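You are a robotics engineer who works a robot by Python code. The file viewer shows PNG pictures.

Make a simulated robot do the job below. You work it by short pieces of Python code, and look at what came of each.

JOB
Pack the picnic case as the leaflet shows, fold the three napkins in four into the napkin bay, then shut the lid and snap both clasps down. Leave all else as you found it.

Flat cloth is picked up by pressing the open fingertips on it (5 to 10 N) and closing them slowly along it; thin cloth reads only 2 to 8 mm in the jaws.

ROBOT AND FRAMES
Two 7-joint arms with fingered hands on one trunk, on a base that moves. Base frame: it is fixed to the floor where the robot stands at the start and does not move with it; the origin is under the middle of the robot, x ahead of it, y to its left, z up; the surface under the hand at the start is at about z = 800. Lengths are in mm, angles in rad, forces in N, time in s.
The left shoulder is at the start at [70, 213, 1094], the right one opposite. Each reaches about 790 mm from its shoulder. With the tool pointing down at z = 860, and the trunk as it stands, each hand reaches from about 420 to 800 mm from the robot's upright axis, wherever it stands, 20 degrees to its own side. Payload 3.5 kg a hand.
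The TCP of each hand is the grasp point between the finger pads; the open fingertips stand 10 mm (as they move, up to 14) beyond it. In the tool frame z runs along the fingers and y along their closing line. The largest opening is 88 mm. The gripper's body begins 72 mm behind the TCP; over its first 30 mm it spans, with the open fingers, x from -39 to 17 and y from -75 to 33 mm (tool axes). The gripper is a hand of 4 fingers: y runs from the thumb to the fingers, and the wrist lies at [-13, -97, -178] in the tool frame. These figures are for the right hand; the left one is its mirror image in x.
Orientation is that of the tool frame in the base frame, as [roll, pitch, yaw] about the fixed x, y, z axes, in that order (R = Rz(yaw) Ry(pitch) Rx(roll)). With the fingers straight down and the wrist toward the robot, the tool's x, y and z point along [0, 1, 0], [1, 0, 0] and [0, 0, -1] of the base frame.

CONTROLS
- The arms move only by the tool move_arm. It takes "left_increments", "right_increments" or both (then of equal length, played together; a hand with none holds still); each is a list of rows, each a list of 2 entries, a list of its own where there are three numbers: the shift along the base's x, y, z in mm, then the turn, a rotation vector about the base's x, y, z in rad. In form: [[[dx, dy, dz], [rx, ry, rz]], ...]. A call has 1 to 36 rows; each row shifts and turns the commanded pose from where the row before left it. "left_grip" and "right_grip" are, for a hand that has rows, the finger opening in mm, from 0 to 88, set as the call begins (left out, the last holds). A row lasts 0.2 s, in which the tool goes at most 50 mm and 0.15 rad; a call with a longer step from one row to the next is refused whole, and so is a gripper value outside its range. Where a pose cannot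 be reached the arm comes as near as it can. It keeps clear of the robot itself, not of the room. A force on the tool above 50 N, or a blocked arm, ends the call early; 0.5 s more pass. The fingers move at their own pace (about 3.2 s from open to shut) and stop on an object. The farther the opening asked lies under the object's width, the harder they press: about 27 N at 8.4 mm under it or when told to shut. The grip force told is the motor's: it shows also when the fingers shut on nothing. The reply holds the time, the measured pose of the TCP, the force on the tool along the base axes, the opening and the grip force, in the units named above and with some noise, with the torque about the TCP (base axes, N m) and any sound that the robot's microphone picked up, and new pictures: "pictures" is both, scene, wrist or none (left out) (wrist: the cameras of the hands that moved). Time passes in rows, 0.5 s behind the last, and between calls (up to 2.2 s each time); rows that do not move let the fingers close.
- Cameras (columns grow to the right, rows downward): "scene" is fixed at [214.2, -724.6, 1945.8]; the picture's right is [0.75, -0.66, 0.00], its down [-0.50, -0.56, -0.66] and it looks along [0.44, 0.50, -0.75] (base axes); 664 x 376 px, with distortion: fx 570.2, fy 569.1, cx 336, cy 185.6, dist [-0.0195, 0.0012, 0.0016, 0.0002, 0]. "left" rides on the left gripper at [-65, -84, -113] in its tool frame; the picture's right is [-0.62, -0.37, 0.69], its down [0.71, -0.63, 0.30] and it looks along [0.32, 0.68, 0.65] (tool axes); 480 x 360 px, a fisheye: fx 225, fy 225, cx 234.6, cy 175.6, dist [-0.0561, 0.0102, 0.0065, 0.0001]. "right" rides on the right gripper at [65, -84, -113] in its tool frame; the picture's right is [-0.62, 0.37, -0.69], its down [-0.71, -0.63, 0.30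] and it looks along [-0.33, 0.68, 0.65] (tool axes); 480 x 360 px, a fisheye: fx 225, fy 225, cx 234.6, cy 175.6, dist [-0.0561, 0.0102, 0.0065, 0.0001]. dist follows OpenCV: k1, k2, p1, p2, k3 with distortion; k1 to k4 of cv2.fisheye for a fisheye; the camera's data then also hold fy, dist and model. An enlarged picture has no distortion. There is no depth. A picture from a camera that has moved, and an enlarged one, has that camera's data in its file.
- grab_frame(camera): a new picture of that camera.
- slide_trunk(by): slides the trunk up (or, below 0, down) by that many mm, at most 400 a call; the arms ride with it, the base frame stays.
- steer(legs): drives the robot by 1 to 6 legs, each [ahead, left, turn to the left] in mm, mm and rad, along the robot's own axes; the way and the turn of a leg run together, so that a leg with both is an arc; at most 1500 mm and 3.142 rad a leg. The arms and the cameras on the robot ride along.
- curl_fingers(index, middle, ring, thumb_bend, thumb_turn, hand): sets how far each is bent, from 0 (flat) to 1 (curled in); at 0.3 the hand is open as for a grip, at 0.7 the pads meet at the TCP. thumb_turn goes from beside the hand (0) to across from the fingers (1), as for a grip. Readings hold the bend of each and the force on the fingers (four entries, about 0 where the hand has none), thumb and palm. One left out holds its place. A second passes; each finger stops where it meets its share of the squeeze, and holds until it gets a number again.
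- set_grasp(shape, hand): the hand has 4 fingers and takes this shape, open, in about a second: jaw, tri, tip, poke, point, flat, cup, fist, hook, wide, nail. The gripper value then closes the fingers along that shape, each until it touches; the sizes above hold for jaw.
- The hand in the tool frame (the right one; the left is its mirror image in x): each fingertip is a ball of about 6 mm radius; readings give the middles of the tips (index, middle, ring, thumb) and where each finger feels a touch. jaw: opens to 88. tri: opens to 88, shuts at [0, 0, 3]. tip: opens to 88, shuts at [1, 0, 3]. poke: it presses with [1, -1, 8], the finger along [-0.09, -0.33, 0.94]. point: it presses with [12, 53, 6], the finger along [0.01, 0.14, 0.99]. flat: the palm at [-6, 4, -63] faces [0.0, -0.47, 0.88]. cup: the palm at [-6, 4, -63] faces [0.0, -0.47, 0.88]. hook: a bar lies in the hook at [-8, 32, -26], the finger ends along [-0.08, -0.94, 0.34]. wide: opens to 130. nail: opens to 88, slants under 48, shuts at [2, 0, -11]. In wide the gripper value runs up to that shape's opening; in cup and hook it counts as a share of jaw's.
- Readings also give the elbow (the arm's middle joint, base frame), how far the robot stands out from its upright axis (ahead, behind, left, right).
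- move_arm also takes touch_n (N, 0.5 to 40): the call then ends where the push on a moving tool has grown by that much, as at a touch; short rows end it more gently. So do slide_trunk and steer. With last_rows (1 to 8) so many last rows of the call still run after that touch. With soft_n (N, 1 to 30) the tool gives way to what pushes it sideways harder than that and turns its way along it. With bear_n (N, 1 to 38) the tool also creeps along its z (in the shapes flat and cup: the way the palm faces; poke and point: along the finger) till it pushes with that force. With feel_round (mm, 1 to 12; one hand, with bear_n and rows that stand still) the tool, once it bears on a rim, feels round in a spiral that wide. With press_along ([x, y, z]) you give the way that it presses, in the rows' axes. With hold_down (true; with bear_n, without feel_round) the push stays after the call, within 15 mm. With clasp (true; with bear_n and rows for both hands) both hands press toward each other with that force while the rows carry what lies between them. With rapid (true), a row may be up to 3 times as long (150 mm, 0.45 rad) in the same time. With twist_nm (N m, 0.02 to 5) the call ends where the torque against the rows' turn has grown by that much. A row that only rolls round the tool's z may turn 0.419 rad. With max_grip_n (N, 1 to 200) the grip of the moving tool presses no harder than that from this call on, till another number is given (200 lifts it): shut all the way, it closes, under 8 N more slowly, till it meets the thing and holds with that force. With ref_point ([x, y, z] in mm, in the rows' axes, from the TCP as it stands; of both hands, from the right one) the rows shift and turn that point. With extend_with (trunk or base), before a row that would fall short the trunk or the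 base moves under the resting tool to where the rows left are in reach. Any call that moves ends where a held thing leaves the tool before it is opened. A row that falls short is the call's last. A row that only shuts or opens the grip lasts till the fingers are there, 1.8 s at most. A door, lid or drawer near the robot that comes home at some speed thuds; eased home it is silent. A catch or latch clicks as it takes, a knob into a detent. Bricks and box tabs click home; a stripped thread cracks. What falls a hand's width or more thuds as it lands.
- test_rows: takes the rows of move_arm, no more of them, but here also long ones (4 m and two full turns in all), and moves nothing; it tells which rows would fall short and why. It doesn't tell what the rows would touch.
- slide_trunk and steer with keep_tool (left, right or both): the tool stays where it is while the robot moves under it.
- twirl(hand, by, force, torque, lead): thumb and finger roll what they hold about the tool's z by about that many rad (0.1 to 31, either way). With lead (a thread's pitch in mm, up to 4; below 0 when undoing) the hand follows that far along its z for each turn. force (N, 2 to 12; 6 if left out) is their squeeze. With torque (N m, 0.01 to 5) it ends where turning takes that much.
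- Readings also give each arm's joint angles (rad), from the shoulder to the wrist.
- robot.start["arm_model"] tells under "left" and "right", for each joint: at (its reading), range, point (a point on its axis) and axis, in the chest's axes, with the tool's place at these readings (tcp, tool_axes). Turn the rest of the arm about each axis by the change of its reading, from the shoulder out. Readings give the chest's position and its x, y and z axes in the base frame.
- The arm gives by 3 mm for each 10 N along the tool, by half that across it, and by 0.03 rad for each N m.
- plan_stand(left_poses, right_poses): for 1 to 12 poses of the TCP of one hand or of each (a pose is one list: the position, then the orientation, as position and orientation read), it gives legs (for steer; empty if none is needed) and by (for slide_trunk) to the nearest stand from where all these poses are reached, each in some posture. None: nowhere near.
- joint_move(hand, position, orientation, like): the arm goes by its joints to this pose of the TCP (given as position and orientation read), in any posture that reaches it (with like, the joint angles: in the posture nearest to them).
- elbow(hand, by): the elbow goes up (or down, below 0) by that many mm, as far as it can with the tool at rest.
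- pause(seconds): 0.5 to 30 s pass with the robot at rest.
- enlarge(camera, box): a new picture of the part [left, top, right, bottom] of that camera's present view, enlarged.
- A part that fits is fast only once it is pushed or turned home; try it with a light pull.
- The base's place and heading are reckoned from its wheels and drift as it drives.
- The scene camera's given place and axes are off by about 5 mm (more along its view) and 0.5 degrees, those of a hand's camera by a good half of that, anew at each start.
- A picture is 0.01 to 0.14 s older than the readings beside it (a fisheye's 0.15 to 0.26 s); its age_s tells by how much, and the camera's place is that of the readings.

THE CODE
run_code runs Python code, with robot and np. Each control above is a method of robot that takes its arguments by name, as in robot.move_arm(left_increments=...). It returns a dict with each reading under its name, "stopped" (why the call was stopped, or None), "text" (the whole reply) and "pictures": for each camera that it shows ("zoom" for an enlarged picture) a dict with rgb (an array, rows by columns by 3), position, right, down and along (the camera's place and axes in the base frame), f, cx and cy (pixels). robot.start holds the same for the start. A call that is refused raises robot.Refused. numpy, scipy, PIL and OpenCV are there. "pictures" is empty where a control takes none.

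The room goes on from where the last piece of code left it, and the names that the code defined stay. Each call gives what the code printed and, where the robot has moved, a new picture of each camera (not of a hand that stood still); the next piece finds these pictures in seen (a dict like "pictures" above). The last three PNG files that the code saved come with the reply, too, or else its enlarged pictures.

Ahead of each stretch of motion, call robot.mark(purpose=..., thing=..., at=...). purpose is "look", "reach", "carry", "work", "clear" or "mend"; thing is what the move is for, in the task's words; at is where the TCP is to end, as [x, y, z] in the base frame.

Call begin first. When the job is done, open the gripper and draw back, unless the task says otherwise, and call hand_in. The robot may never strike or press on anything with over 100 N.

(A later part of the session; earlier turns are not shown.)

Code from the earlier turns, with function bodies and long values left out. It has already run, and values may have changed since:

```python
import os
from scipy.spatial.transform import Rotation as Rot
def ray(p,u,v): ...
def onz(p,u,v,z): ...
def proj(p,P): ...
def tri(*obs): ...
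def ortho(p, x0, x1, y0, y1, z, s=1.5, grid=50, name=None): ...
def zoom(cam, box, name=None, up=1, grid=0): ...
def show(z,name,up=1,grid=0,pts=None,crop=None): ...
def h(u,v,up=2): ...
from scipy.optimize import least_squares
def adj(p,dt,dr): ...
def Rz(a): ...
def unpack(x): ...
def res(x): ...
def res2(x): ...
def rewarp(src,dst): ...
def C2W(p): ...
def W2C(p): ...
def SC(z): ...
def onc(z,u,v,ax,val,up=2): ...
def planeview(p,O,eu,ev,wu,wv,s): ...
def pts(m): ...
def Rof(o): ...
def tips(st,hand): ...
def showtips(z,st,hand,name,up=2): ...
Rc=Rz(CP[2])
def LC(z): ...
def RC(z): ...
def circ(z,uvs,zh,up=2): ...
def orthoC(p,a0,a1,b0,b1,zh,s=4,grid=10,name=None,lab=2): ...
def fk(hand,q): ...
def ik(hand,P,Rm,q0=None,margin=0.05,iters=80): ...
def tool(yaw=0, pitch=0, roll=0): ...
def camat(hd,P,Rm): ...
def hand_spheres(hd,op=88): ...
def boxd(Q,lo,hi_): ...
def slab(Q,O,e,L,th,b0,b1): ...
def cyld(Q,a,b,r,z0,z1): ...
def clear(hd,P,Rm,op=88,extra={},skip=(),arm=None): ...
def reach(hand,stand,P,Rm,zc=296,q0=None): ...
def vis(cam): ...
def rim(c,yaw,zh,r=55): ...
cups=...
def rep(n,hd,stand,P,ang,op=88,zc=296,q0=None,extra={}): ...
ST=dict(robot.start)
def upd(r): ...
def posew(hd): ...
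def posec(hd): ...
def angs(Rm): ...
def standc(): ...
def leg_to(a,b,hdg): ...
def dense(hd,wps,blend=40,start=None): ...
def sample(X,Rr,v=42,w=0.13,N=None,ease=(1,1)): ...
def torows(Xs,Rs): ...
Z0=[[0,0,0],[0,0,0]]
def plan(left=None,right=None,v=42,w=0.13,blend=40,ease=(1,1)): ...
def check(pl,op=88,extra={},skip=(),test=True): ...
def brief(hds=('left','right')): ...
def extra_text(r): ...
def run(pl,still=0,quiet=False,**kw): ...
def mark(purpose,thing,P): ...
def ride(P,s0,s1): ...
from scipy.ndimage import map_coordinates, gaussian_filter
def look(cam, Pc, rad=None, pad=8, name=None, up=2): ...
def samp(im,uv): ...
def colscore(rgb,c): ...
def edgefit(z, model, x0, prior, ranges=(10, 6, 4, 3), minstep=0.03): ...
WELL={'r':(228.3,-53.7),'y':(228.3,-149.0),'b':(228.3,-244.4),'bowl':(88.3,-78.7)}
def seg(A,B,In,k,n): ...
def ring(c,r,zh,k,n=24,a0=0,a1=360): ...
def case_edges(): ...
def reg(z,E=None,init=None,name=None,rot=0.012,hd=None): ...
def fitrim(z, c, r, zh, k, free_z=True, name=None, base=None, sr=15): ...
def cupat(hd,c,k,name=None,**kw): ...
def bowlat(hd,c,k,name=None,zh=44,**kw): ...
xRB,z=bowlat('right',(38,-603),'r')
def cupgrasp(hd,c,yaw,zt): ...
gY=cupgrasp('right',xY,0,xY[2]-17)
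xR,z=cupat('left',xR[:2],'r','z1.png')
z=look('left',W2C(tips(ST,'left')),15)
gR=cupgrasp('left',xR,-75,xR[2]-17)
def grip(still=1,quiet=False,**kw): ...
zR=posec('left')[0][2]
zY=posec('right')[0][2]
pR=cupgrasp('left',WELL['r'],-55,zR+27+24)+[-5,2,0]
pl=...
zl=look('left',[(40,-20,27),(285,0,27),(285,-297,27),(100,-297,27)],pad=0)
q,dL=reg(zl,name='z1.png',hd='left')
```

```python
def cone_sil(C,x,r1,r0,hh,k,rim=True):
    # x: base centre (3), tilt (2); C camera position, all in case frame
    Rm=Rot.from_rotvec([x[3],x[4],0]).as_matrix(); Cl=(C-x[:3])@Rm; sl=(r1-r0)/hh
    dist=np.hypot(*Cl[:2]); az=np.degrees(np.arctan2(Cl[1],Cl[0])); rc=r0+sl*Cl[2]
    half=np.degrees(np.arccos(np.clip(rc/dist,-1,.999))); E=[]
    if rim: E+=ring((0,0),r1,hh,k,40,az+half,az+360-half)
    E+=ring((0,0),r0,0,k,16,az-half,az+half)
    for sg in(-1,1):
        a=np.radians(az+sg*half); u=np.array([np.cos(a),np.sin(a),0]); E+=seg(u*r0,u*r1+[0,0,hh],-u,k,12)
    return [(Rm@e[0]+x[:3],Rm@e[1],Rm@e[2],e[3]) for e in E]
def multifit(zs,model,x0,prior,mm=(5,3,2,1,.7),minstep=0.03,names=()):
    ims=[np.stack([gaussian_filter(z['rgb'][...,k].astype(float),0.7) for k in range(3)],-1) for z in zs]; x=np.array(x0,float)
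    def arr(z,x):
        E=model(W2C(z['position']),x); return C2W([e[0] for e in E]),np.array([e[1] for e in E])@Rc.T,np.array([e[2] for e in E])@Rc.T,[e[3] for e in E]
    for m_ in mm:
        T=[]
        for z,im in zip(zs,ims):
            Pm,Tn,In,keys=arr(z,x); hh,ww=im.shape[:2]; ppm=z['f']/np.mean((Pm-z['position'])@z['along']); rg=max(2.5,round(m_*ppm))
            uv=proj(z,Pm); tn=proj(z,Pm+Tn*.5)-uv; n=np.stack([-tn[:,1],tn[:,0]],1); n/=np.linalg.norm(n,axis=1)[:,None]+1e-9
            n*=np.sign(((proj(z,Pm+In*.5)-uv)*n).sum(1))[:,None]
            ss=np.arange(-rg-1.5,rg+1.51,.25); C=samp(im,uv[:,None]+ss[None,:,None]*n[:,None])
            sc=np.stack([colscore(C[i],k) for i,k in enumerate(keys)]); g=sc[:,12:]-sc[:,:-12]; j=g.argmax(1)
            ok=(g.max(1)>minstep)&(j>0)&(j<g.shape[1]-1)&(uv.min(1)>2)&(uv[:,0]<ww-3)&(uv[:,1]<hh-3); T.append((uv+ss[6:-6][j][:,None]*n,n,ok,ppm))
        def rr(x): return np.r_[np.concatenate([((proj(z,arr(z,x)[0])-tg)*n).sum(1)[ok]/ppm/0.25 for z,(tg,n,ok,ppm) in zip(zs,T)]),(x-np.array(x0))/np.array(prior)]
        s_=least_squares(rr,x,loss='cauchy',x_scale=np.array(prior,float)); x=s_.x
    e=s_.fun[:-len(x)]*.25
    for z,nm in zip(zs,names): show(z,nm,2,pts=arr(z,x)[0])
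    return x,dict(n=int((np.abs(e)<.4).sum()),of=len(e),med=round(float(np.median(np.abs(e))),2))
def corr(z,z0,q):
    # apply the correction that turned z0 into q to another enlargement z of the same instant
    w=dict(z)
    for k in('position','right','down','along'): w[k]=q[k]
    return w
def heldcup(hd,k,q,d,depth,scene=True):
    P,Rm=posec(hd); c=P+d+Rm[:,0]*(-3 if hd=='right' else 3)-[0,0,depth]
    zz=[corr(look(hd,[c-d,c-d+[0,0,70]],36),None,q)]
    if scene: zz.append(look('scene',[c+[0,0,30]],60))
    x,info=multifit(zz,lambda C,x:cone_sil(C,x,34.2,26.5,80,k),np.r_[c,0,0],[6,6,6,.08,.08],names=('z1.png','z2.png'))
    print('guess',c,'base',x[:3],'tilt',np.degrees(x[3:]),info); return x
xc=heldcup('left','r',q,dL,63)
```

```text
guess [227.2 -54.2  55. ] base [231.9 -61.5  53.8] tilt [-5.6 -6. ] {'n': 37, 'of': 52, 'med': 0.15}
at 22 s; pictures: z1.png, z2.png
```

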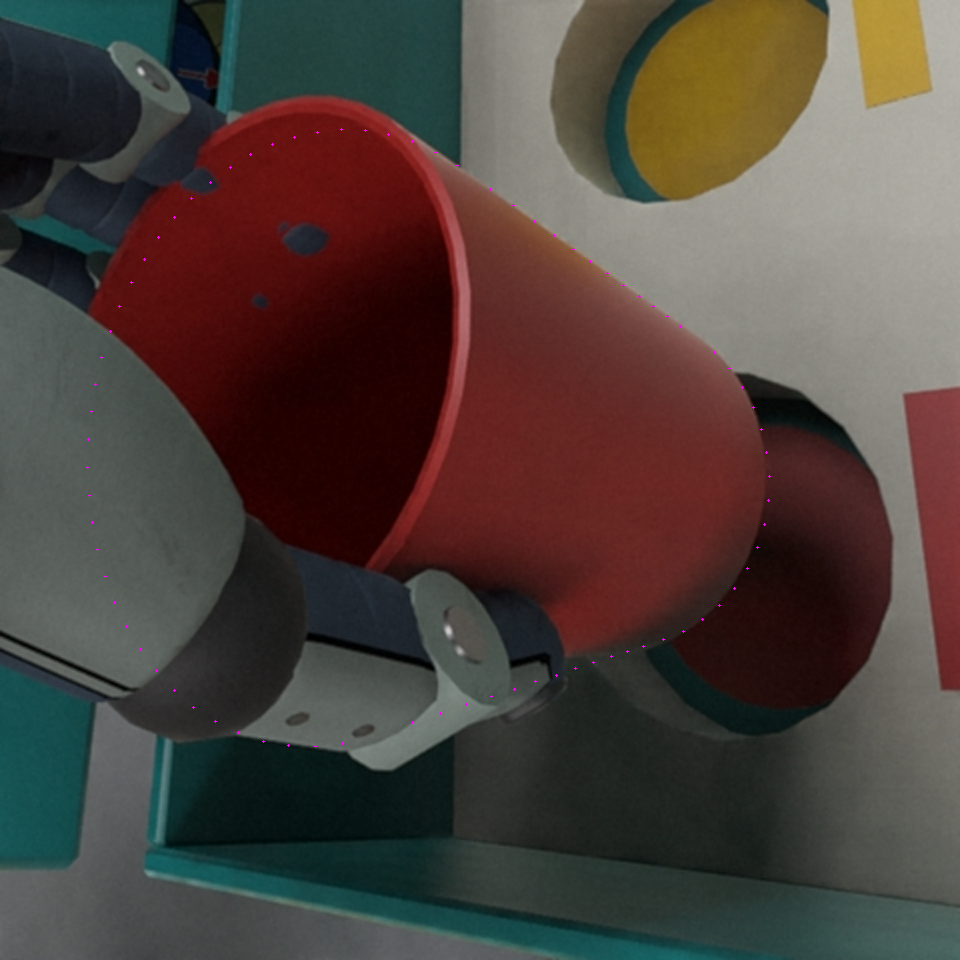

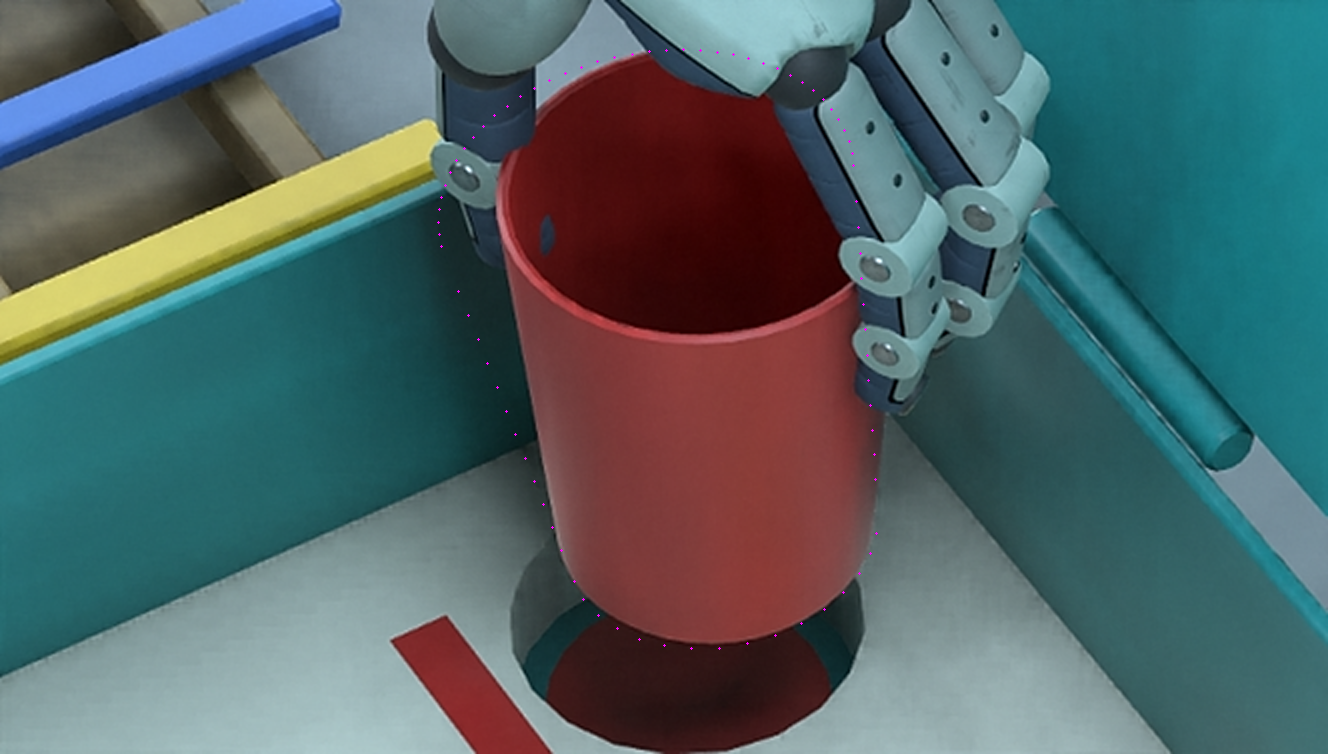

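```python
def heldviews(hd,q,d,depth):
    P,Rm=posec(hd); c=P+d+Rm[:,0]*(-3 if hd=='right' else 3)-[0,0,depth]
    return [corr(look(hd,[c-d,c-d+[0,0,70]],36,name='z1.png'),None,q),look('scene',[c+[0,0,30]],60,name='z2.png')],c
def conefit(zz,rims,bases,c,r1=34.2,r0=26.5,hh=80,up=2):
    def rr(x):
        Rm=Rot.from_rotvec([x[3],x[4],0]).as_matrix(); out=[]
        for z,a,b in zip(zz,rims,bases):
            for uvs,r_,zh in((a,r1,hh),(b,r0,0)):
                for u,v in uvs:
                    o,d=ray(z,*h(u,v,up)); o=(W2C(o)-x[:3])@Rm; d=(d@Rc)@Rm; X=o+d*(zh-o[2])/d[2]; out.append(np.hypot(*X[:2])-r_)
        return np.r_[out,x[3:]*2]
    s_=least_squares(rr,np.r_[c,0,0],loss='soft_l1',f_scale=.5,x_scale=[1,1,1,.02,.02]); x=s_.x
    print('base',x[:3],'tilt',np.degrees(x[3:]),'top',x[:3]+Rot.from_rotvec([x[3],x[4],0]).apply([0,0,hh]),'res',s_.fun[:-2]); return x
zz,c=heldviews('left',q,dL,63)
xc=conefit(zz,[[(315,96),(230,122),(470,300),(450,450),(375,568),(100,295)],[(497,205),(690,343),(600,325),(790,327),(850,292),(640,53),(560,90)]],[[(765,465),(748,395),(740,570),(660,640)],[(715,643),(620,622),(800,627),(575,580),(860,575)]],c)
os.remove('z1.png'); os.remove('z2.png')
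```

```text
base [230.7 -61.   55.1] tilt [-0.6  0.2] top [231.  -60.1 135.1] res [ 0.1  0.   0.  -0.  -1.7 -0.9  0.1  0.2  0.1 -0.  -0.3  0.2  0.3 -0.3 -1.3  0.2 -0.2 -0.4 -0.1  0.2 -0.3  0.2]
at 22 s; pictures: 073_zoom.png, 074_zoom.png
```

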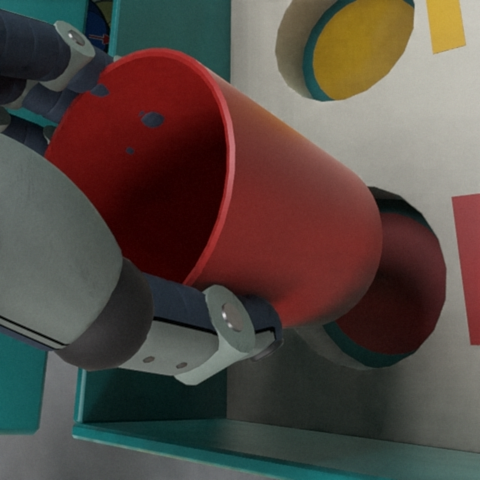

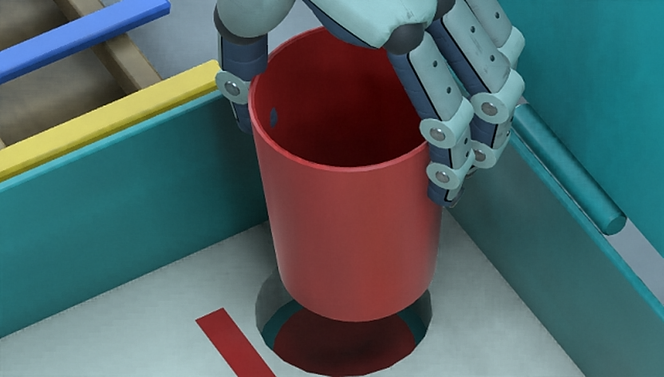

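```python
P,Rm=posec('left'); sh=np.array([WELL['r'][0]-xc[0],WELL['r'][1]-xc[1],0])
pl=plan(left=[(P+sh+[0,0,-16],None,6),(P+sh+[0,0,-55],)],v=9)
mark('carry','red cup',P+sh+[0,0,-52])
r=run(pl,touch_n=3)
```

```text
>> left_touch: [[-3.5, 30.9, 3.9], [7.7, 29.2, 3.2], -, [-0.8, -30.2, 2.4]]
right_touch: [[4.8, 31.2, 2.4], [-7.8, 33.1, 2.4], [-21.5, 28.8, -0.3], [-1.0, -30.0, 2.2]]
left joints allow a turn about the tool's z of: [0.349, -1.92]
stopped in row 8 (left hand): the force on the tool changed by as much as was asked; the commanded pose now lies on the row's line, as far along as the tool got
left P [218.9 -45.8  60.1] ang [-55.    0.2   0.2] w 58.1 gf 9.7 F [ 0.3 -0.1  0.2] ff [6.4, 2.1, 0.0, 0.1, 8.1, 0.0] q [1.85, 0.41, 0.72, 0.99, 0.25, -0.66, -1.41]
t 24.9 stopped stopped in row 8 (left hand): the force on the tool changed by as much as was asked; the commanded pose now lies on the row's line, as far along as the tool got stand [-439.7 -221.9   -0.1] chest z 1094.4
at 25 s; pictures: scene, left
```

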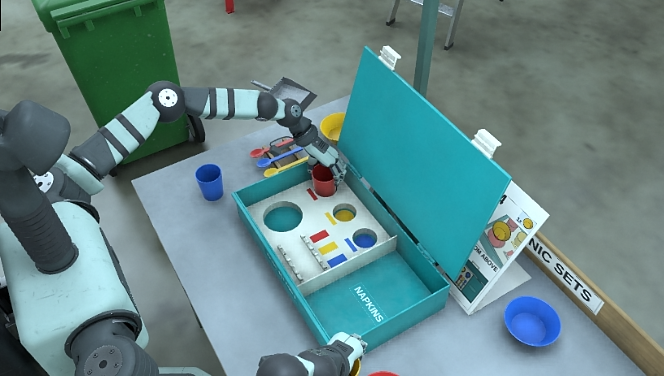

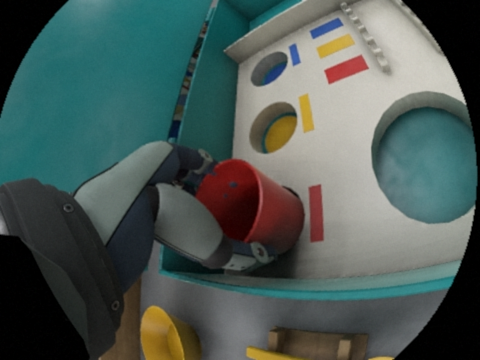

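```python
mark('clear','red cup',posec('left')[0]+[0,0,80])
grip(left=78,quiet=True)
P,Rm=posec('left')
dEL=np.array([1.5,5.5,4.]); dER=np.array([0,-1.5,-1.5])
gB=cupgrasp('left',(-32,106),-40,60)-tool(-40)@dEL*[1,1,0]
pY=cupgrasp('right',WELL['y'],48,zY+27+24)+[-2,0,0]
pl=plan(left=[(P+[0,0,90],None,45),(gB+[30,-15,110],(-42,0,0),30),(gB+[0,0,58],(-40,0,0))],right=[(pY+[-25,-25,68],(48,0,0),60),(pY,)],v=38)
check(pl,op=80,extra={'cupR':cups['cupR']})
mark('carry','yellow cup (left hand reaches for the blue cup)',pY-[0,0,48])
r=run(pl,left_grip=88)
xB,z=cupat('left',(-32,106),'b',sr=10)
zr=look('right',[(60,-80,27),(200,-30,27),(285,-297,27),(100,-297,27)],pad=0)
q,dR=reg(zr,name='z3.png',hd='right')
zz,c=heldviews('right',q,dR,63)
```

```text
>> left_touch: [[-5.6, 35.7, -20.7], -, -, [-2.7, -31.0, -21.5]]
right_touch: [[3.3, 31.2, 3.2], [-8.5, 33.6, 3.2], [-21.1, 28.8, 0.4], [-0.6, -30.3, 1.5]]
left joints allow a turn about the tool's z of: [0.349, -1.92]
left rows 16 ikerr 0 [2.92, 1.57, 0.47, 2.12, 1.13, -0.2, -1.62] {'cupR': (-7, 8, 1), 'leftw': (-2, 0, 1), 'back': (9, 13, 1), 'lid': (26, 13, 1)}
right rows 16 ikerr 0 [1.72, -0.32, 0.88, 0.26, 0.63, -0.73, -1.24] {'back': (14, 12, 16), 'lid': (23, 12, 16), 'cupR': (36, 4, 16), 'front': (91, 0, 5)}
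every row is in reach
left fingertips at the last pose, as now bent (base frame): [[641.0, 217.0, 912.0], [652.0, 226.0, 912.0], [663.0, 235.0, 916.0], [588.0, 288.0, 913.0]]
right fingertips at the last pose, as now bent (base frame): [[856.0, -15.0, 913.0], [866.0, -25.0, 914.0], [872.0, -39.0, 917.0], [804.0, -62.0, 914.0]]
>> right_touch: [[4.2, 31.5, 2.9], [-8.3, 33.0, 2.8], [-23.0, 29.3, -0.3], [-0.9, -29.4, 1.9]]
left joints allow a turn about the tool's z of: [2.618, -4.712]
right joints allow a turn about the tool's z of: [0.698, -0.175]
left P [-39.3 106.5 117.9] ang [-39.8   0.1   0. ] w 86.6 gf 0.1 F [-0.1 -0.2 -0.1] ff [0.0, 0.1, 0.1, 0.0, 0.0, 0.0] q [2.72, 1.59, 0.69, 2.16, 1.15, -0.18, -1.6]
right P [ 226.4 -144.8  118.8] ang [47.9  0.1 -0. ] w 57.8 gf 8.9 F [-0.4  0.1 -0.8] ff [4.8, 2.5, 1.2, 0.0, 7.9, 0.0] q [1.75, -0.26, 1.03, 0.37, 0.72, -0.61, -1.34]
t 31.0 stopped None stand [-439.8 -221.9   -0.1] chest z 1094.4
fit [-32.7 105.   76.3] {'n': 67, 'of': 92, 'med': 0.26}
right true-told at TCP [ 6.4 -5.9 -1.9] rot deg [-0.18, 0.3, -0.31] {'n': 146, 'of': 210, 'med': 0.27}
at 31 s; pictures: scene, right, left, z3.png, z1.png, z2.png
```

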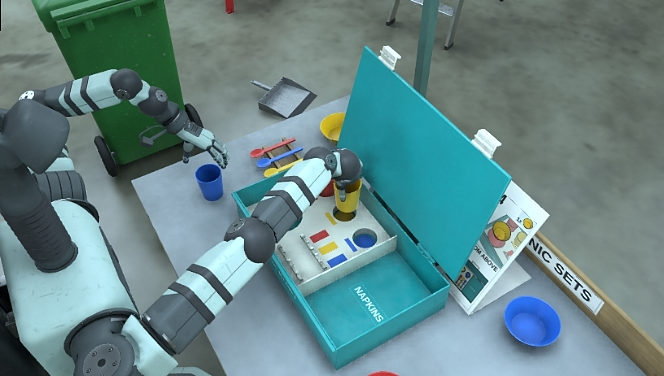

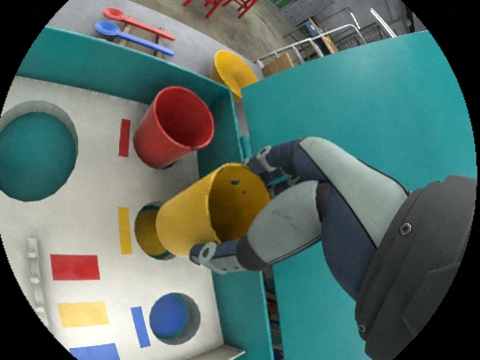

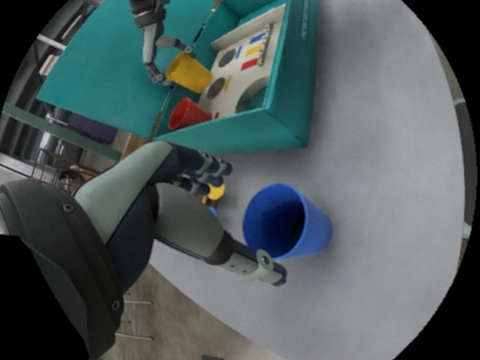

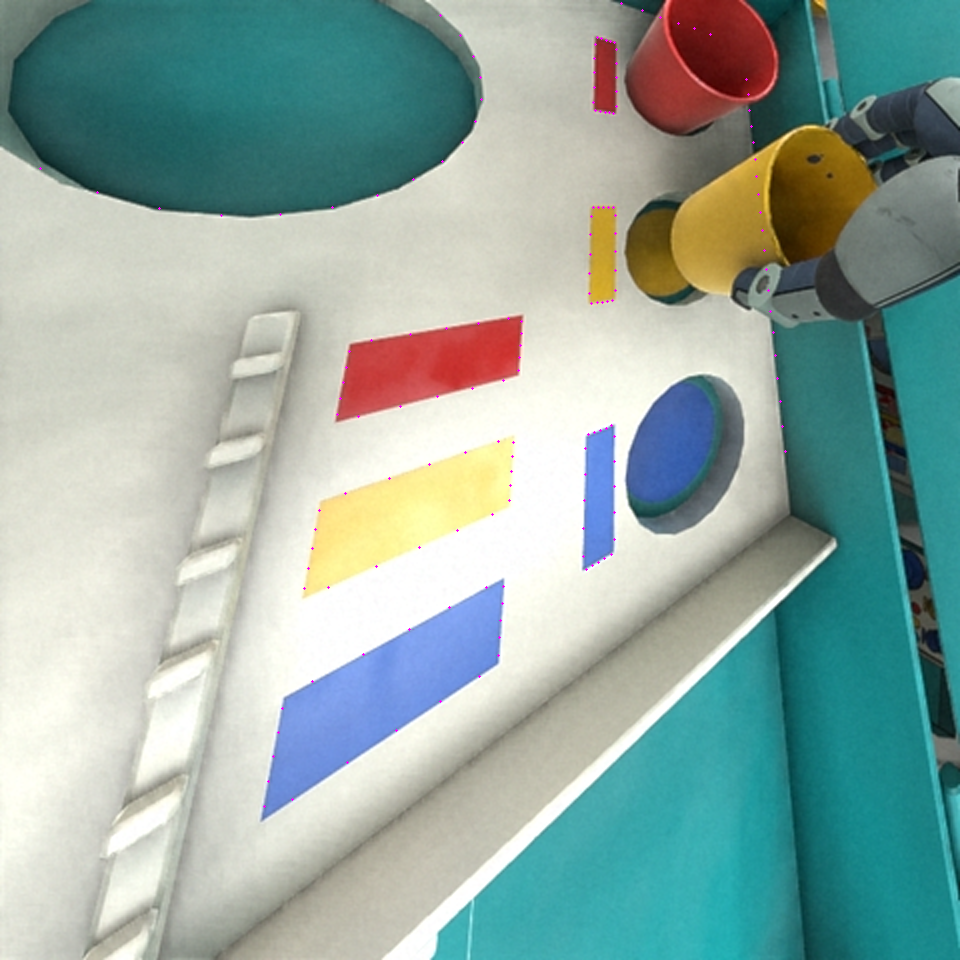

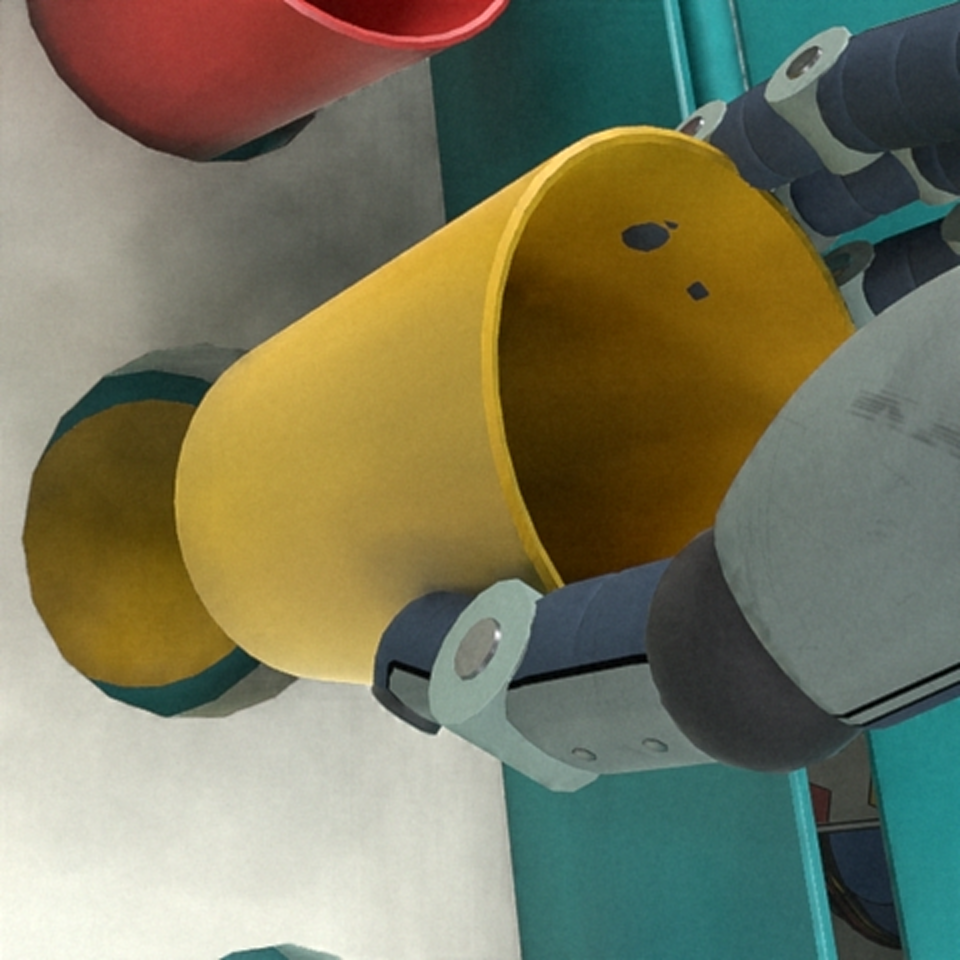

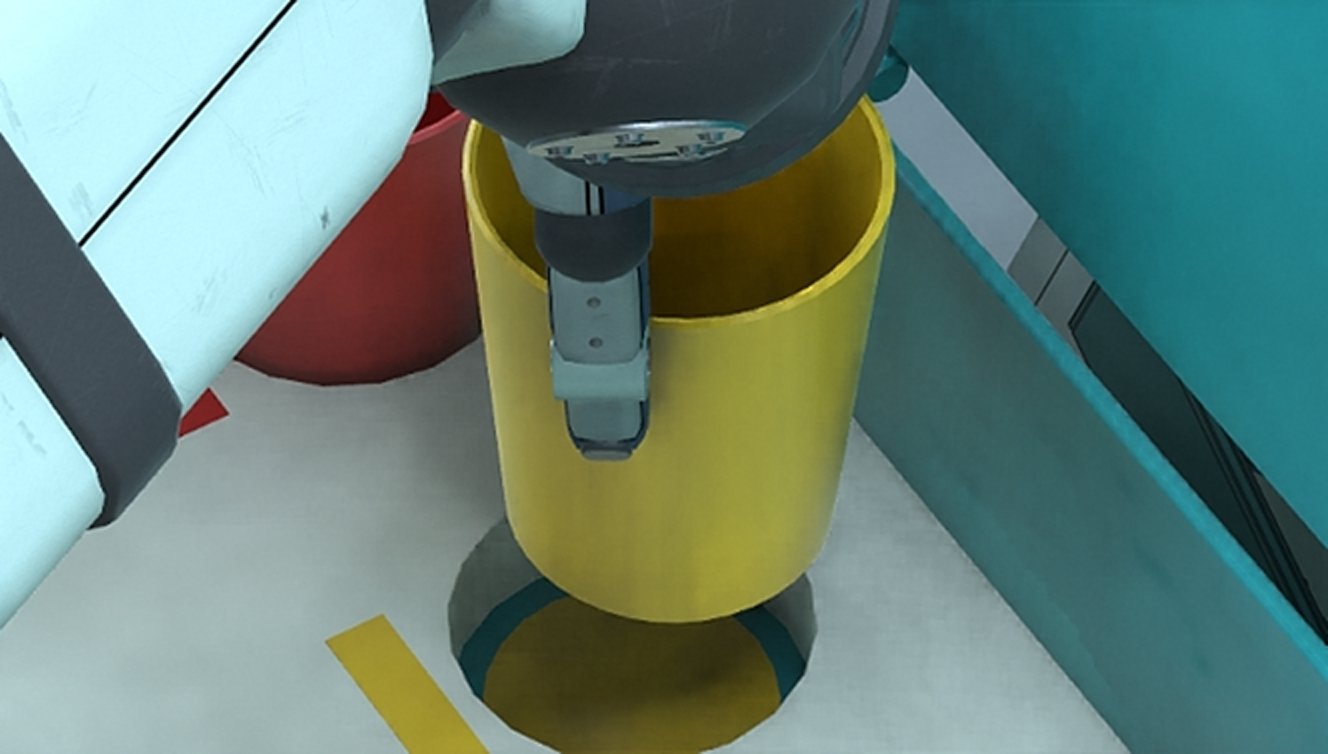

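```python
xc=conefit(zz,[[(630,126),(555,157),(500,240),(482,340),(505,500),(780,195),(853,325)],[(462,165),(495,245),(690,326),(800,303),(896,180),(875,110)]],[[(175,500),(190,415),(195,595),(260,660)],[(675,623),(580,600),(760,604),(525,552),(810,568)]],c)
P,Rm=posec('right'); sh=np.array([WELL['y'][0]-xc[0],WELL['y'][1]-xc[1],0]); print(sh)
print('cup in right tool frame', (xc[:3]+[0,0,63]-P-dR)@Rm)
gB=cupgrasp('left',xB,-40,xB[2]-14)-tool(-40)@dEL*[1,1,0]; print(gB)
pl=plan(right=[(P+sh+[0,0,-14],None,6),(P+sh+[0,0,-xc[2]+1],)],left=[(gB+[0,0,30],(-40,0,0),8),(gB,)],v=9); check(pl,extra={'cupR':cups['cupR']},op=66)
```

```text
base [ 234.9 -149.9   54.2] tilt [0.2 1.3] top [ 236.7 -150.3  134.2] res [-0.  -0.2 -0.4 -0.7 -0.9  0.7 -0.3 -0.6  0.5 -0.5 -0.8  0.6  0.4  0.2 -0.  -1.  -1.8  0.4  0.2  0.4  0.1  0.6]
[-6.6  0.9  0. ]
cup in right tool frame [-1.   1.9 -0.3]
[-39.8 105.1  62.3]
left rows 8 ikerr 0 [2.61, 1.61, 0.57, 2.12, 0.98, -0.09, -1.71] {'table': (53, 0, 8), 'front': (63, 5, 5), 'leftw': (64, 5, 5), 'cupR': (220, 13, 6)}
right rows 8 ikerr 0 [1.62, -0.3, 0.96, 0.3, 0.63, -0.59, -1.32] {'back': (8, 13, 5), 'cupR': (13, 5, 8), 'lid': (23, 13, 5), 'table': (57, 0, 8)}
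every row is in reach
left fingertips at the last pose, as now bent (base frame): [[644.0, 212.0, 858.0], [655.0, 220.0, 856.0], [666.0, 229.0, 860.0], [584.0, 292.0, 859.0]]
right fingertips at the last pose, as now bent (base frame): [[850.0, -13.0, 860.0], [860.0, -23.0, 861.0], [865.0, -37.0, 864.0], [798.0, -59.0, 861.0]]
at 31 s; pictures: scene
```

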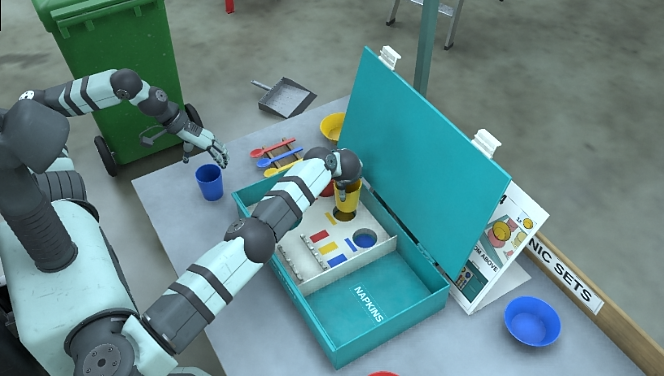

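```python
mark('carry','yellow cup',P+sh+[0,0,-51])
r=run(pl,touch_n=3)
```

```text
>> right_touch: [[4.6, 31.6, 3.3], [-7.9, 32.4, 2.7], [-21.8, 28.9, 0.1], [-0.2, -30.0, 2.6]]
left joints allow a turn about the tool's z of: [2.618, -4.712]
right joints allow a turn about the tool's z of: [0.698, -0.175]
stopped in row 8 (right hand): the force on the tool changed by as much as was asked; the commanded pose now lies on the row's line, as far along as the tool got
left P [-40.3 105.6  65.3] ang [-39.8  -0.4  -0.1] w 86.6 gf 0.1 F [0.3 0.1 0.1] ff [0.0, 0.1, 0.0, 0.0, 0.0, 0.0] q [2.62, 1.61, 0.58, 2.15, 1.01, -0.09, -1.68]
right P [ 218.7 -143.5   70.9] ang [47.9  0.2 -0.1] w 57.6 gf 9.2 F [-0.2  0.7  0. ] ff [4.8, 2.7, 1.3, 0.1, 8.0, 0.1] q [1.7, -0.17, 1.07, 0.56, 0.66, -0.44, -1.31]
t 33.9 stopped stopped in row 8 (right hand): the force on the tool changed by as much as was asked; the commanded pose now lies on the row's line, as far along as the tool got stand [-439.8 -221.9   -0.1] chest z 1094.7
at 34 s; pictures: scene, right, left
```

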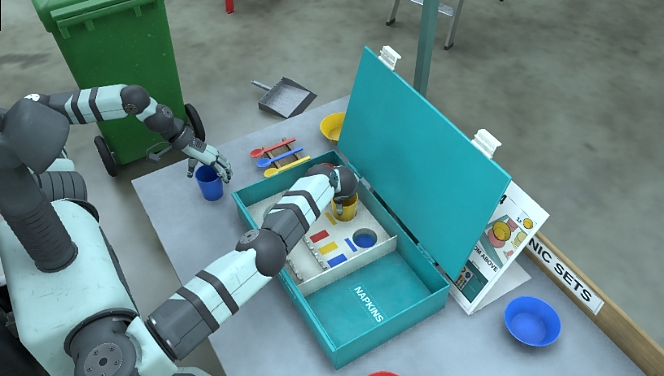

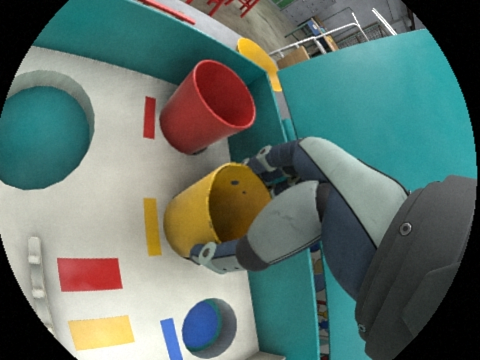

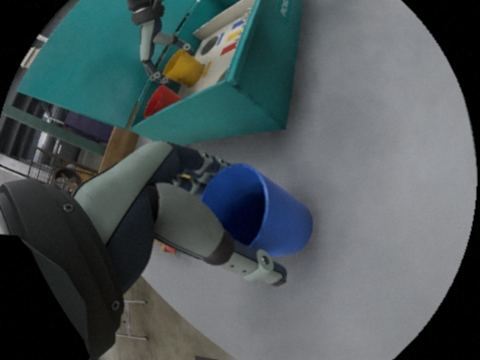

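```python
mark('clear','yellow cup (left hand grips the blue cup)',posec('right')[0]+[0,0,80])
r=grip(still=3,left=55,right=78,max_grip_n=9)
zB=posec('left')[0][2]
def bowlgrasp(hd,c,yaw,pit,zrim,depth=8):
    Rm=tool(yaw,pit); u=np.array([np.cos(np.radians(yaw)),np.sin(np.radians(yaw)),0])
    return np.array([c[0],c[1],zrim-depth])-u*(58-0.51*depth)+Rm[:,0]*(4 if hd=='right' else -4)
s_=standc()
for y,p_ in[(55,10),(65,10),(65,15),(75,15)]:
    rep('bwell','right',s_,bowlgrasp('right',WELL['bowl'],y,p_,47),(y,p_,0),26,extra=cups)
rep('redbowl','right',s_,bowlgrasp('right',xRB,5,12,47),(5,12,0),40);
```

```text
>> left_touch: [[-3.9, 30.5, 3.3], [8.5, 30.1, 2.9], -, [0.0, -32.4, -14.5]]
left joints allow a turn about the tool's z of: [2.618, -4.712]
right joints allow a turn about the tool's z of: [0.698, -0.175]
left P [-40.  104.3  65.3] ang [-39.8  -0.4  -0.1] w 66.7 gf 9.0 F [ 0.  -0.1  0. ] ff [5.2, 1.6, 0.1, 0.0, 7.0, 0.1] q [2.62, 1.61, 0.58, 2.15, 1.01, -0.08, -1.68]
right P [ 218.4 -145.7   70.9] ang [47.8  0.1 -0.1] w 79.4 gf 0.0 F [-0.1  0.5 -0.5] ff [0.1, 0.0, 0.1, 0.0, 0.0, 0.1] q [1.7, -0.16, 1.08, 0.59, 0.66, -0.43, -1.31]
t 36.3 stopped None stand [-439.8 -221.9   -0.1] chest z 1094.8
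   bwell (55, 10, 0) err 0 0.0 [1.92, 0.11, 0.87, 1.71, 0.21, 0.23, -0.95] {'front': (5, 3), 'table': (27, 0), 'leftw': (79, 6), 'div': (100, 21)}
   bwell (65, 10, 0) err 0 0.0 [1.89, 0.15, 0.85, 1.62, 0.12, 0.03, -1.14] {'front': (21, 3), 'table': (27, 0), 'leftw': (83, 6), 'div': (93, 21)}
   bwell (65, 15, 0) err 0 0.0 [1.86, 0.2, 0.85, 1.66, 0.03, 0.09, -1.21] {'front': (17, 20), 'table': (25, 0), 'div': (80, 21), 'leftw': (85, 5)}
   bwell (75, 15, 0) err 0 0.0 [1.83, 0.2, 0.84, 1.53, -0.02, -0.15, -1.34] {'front': (12, 23), 'table': (25, 0), 'div': (75, 21), 'leftw': (88, 5)}
   redbowl (5, 12, 0) err 0 0.0 [2.66, 2.04, 0.6, 2.17, 0.96, 0.42, -1.6] {'table': (25, 0), 'front': (104, 7), 'rightw': (104, 6), 'div': (270, 23)}
at 36 s; pictures: scene, right, left
```

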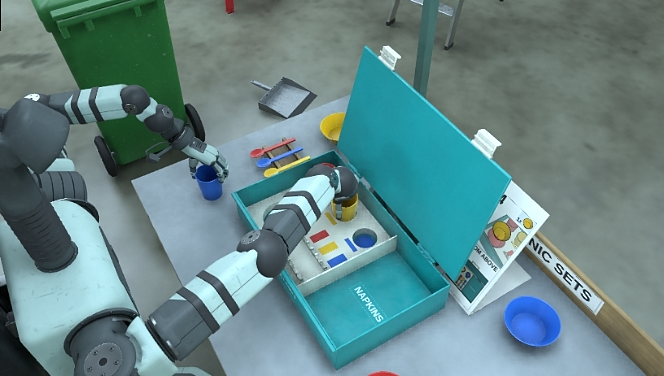

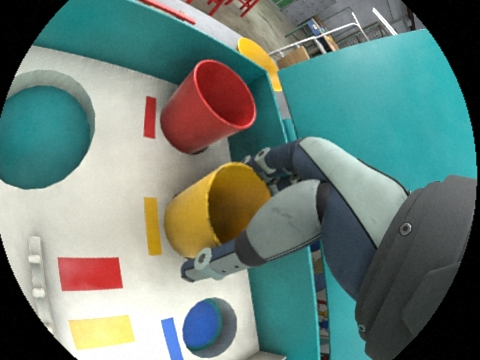

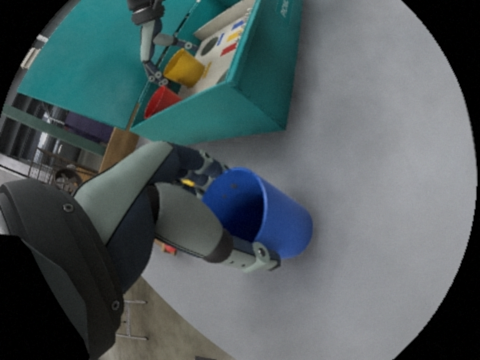

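```python
PL,_=posec('left'); PR,_=posec('right')
pB=np.array([219,-236.5,zB+51]); gRB=bowlgrasp('right',xRB,5,12,xRB[2])
pl=plan(left=[(PL+[10,-5,135],None,60),(pB+[-20,25,80],(-55,0,0),55),(pB,)],right=[(PR+[-4,0,95],None,45),(gRB+[20,30,135],(10,10,0),60),(gRB+[0,0,58],(5,12,0))],v=40)
check(pl,op=70,extra={'cupR':cups['cupR'],'cupY':cups['cupY']})
mark('carry','blue cup (right hand reaches for the red bowl)',pB-[0,0,48])
r=run(pl)
xRB,z=bowlat('right',xRB[:2],'r','z4.png',zh=46,sr=6)
zl=look('left',[(60,-120,27),(200,-130,27),(285,-297,27),(100,-297,27)],pad=0)
q,dL=reg(zl,name='z3.png',hd='left')
zz,c=heldviews('left',q,dL+tool(-55)@dEL,66)
```

```text
left rows 18 ikerr 0 [1.85, -0.01, 0.88, 0.74, 0.46, -0.65, -1.24] {'back': (20, 12, 18), 'lid': (33, 12, 18), 'cupY': (36, 0, 18), 'div': (52, 4, 18)}
right rows 18 ikerr 0 [2.0, 1.79, 1.24, 2.24, 0.87, 0.29, -1.33] {'cupY': (0, 8, 1), 'back': (12, 13, 1), 'cupR': (19, 4, 1), 'lid': (26, 13, 1)}
every row is in reach
left fingertips at the last pose, as now bent (base frame): [[820.0, -161.0, 910.0], [833.0, -156.0, 912.0], [844.0, -146.0, 914.0], [794.0, -93.0, 910.0]]
right fingertips at the last pose, as now bent (base frame): [[557.0, -450.0, 901.0], [556.0, -464.0, 902.0], [554.0, -478.0, 904.0], [468.0, -448.0, 884.0]]
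>> left_touch: [[-4.5, 30.3, 2.8], [9.7, 30.1, 3.2], -, [-0.2, -33.3, -14.7]]
left joints allow a turn about the tool's z of: [0.349, -1.222]
right joints allow a turn about the tool's z of: [0.698, -1.571]
left P [ 219.1 -237.1  115.8] ang [-55.2   0.3  -0. ] w 66.7 gf 8.9 F [-0.1 -0.1 -0.2] ff [5.2, 1.6, 0.1, 0.1, 6.8, 0.1] q [1.86, 0.01, 0.92, 0.8, 0.48, -0.61, -1.25]
right P [ -16.6 -607.2   97.4] ang [ 5.2 11.9 -0.1] w 79.4 gf 0.2 F [-0.1  0.2 -0.5] ff [0.0, 0.0, 0.0, 0.0, 0.0, 0.0] q [2.17, 1.84, 1.13, 2.26, 0.96, 0.3, -1.34]
t 41.3 stopped None stand [-439.7 -221.9   -0.1] chest z 1094.7
fit [  42.6 -606.    43.8] {'n': 47, 'of': 92, 'med': 0.33}
left true-told at TCP [ 1.8 -3.2  7.2] rot deg [-0.33, 0.79, -0.38] {'n': 132, 'of': 210, 'med': 0.26}
at 41 s; pictures: scene, right, left, z3.png, z1.png, z2.png
```

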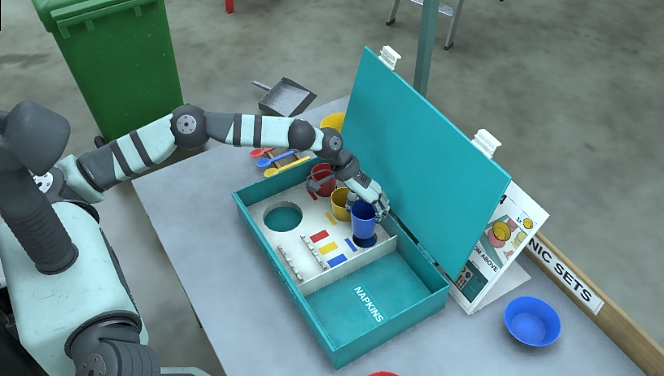

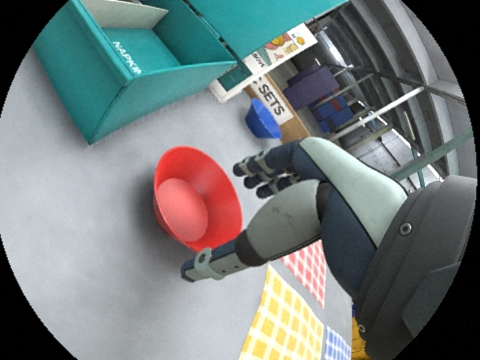

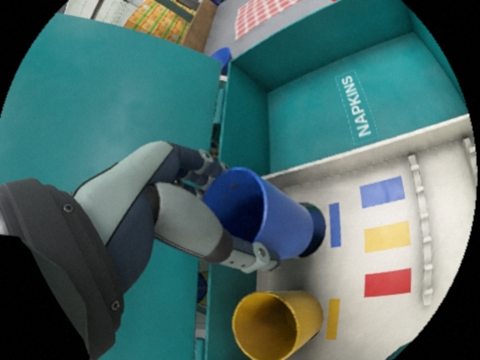

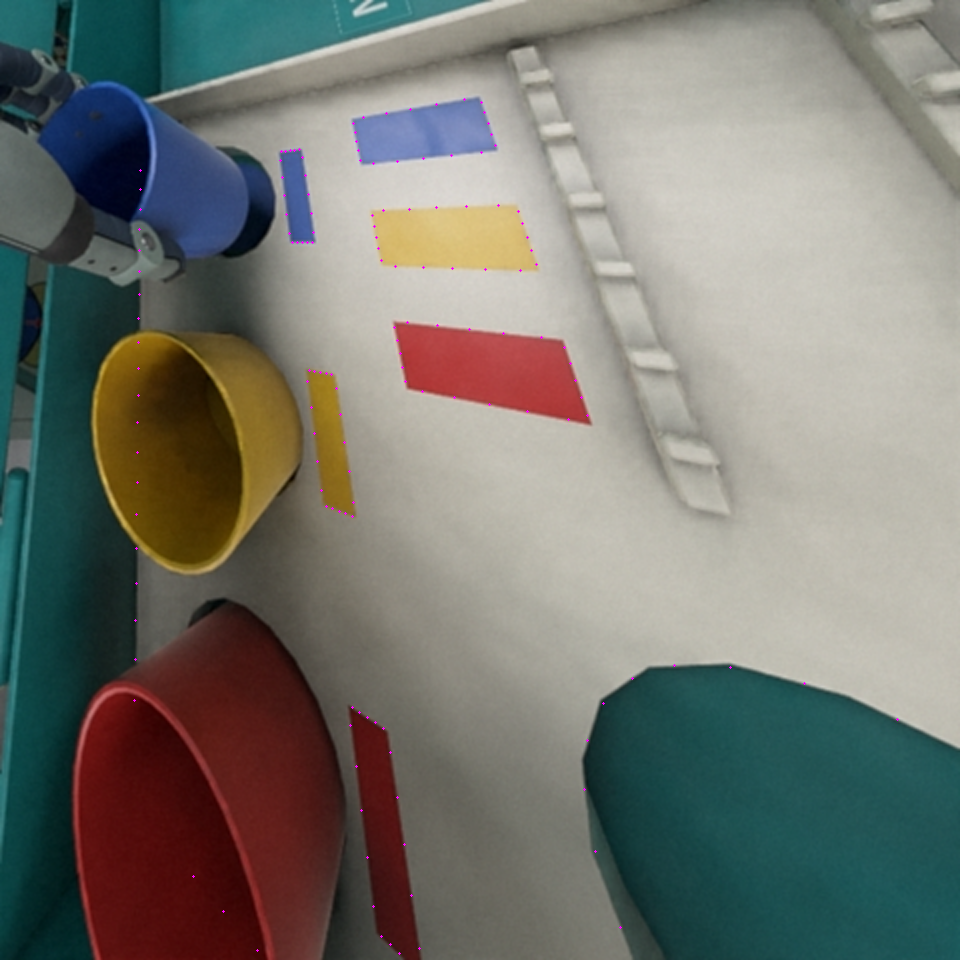

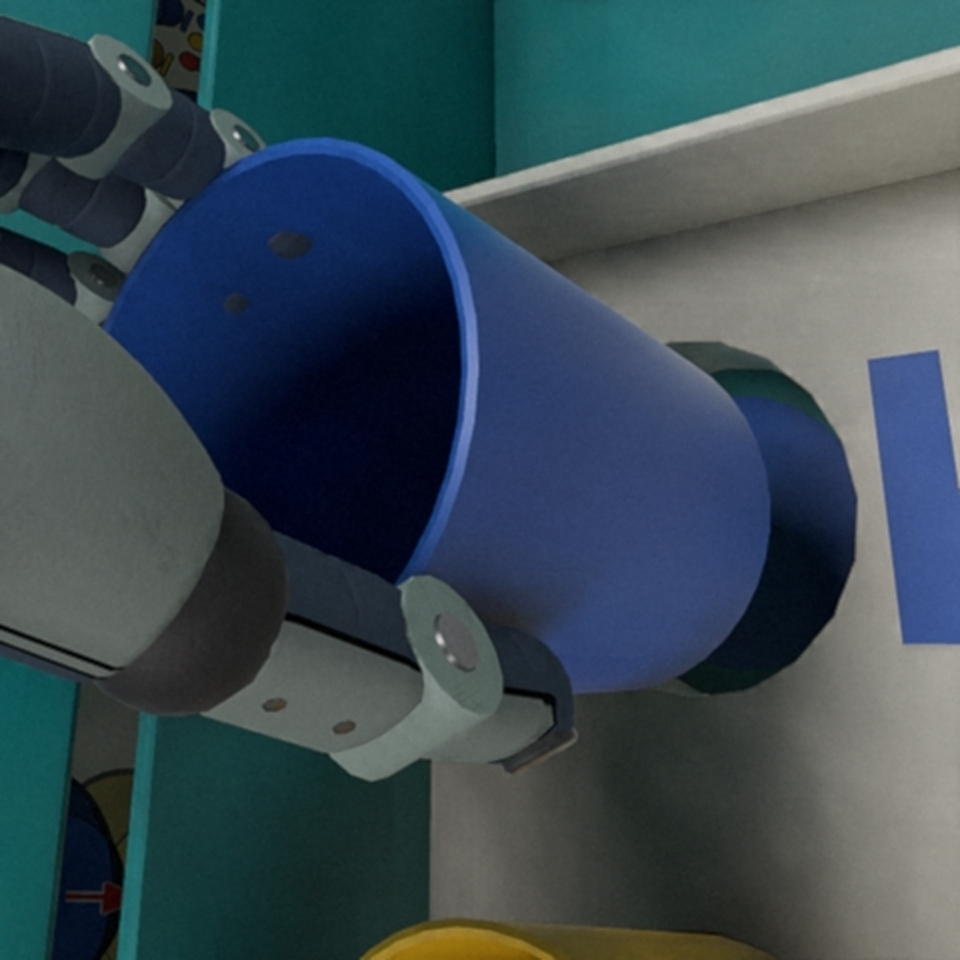

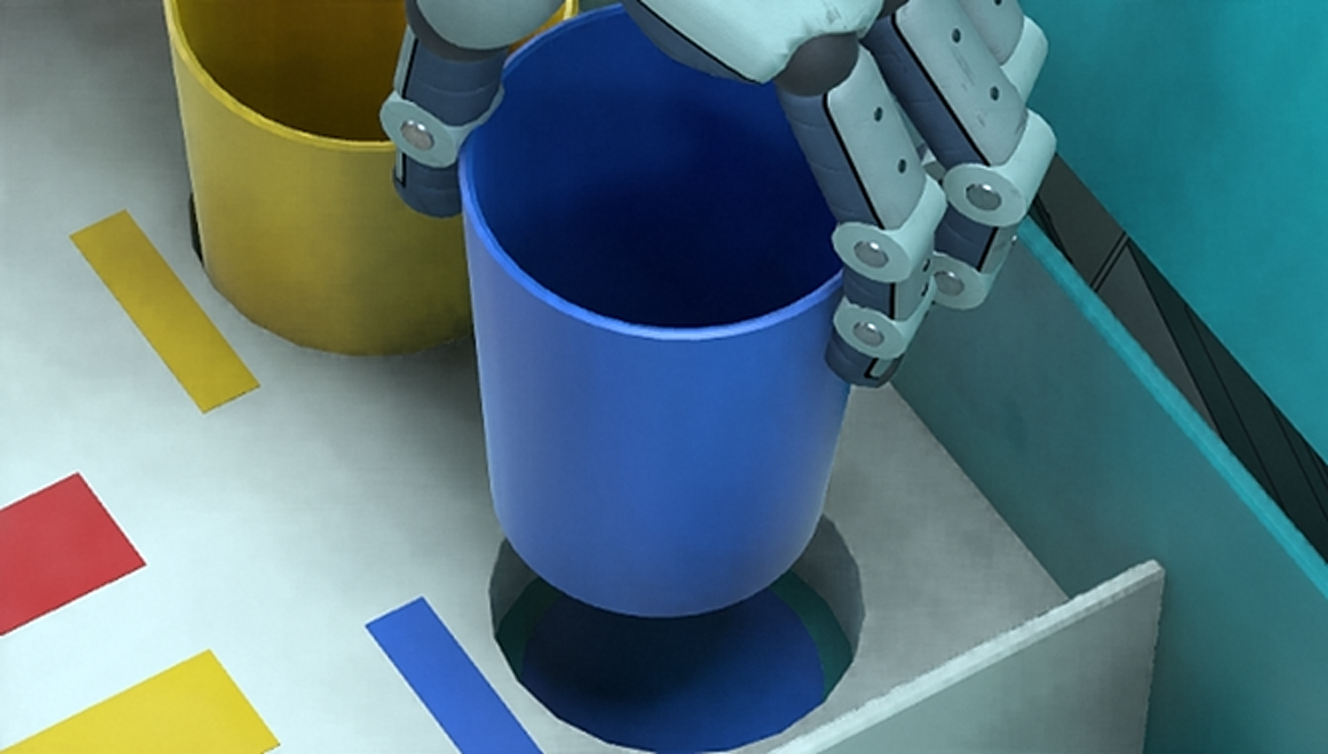

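```python
xc=conefit(zz,[[(325,138),(240,165),(160,235),(430,193),(478,340),(460,480),(415,570)],[(460,175),(490,255),(570,315),(680,339),(790,315),(550,30),(620,6)]],[[(770,505),(755,430),(750,600),(690,672)],[(660,617),(560,592),(750,598),(505,535),(805,550)]],c)
print('cup in left tool frame', (xc[:3]+[0,0,66]-posec('left')[0]-dL)@posec('left')[1])
xRB,z=bowlat('right',xRB[:2],'r','z1.png',zh=45,sr=5)
os.remove('z2.png')
```

```text
base [ 226.2 -239.9   53.1] tilt [0.8 1.6] top [ 228.4 -241.   133.1] res [-0.1 -0.6 -0.1 -0.2 -0.4 -0.7 -1.5 -0.5  0.2 -0.6  0.   0.9  1.6  1.1  0.1 -1.6 -0.3 -0.6 -0.3  0.4 -0.1  0.1 -0. ]
cup in left tool frame [4.6 2.7 3.9]
fit [  42.6 -606.1   43.9] {'n': 47, 'of': 92, 'med': 0.4}
at 41 s; pictures: z1.png
```

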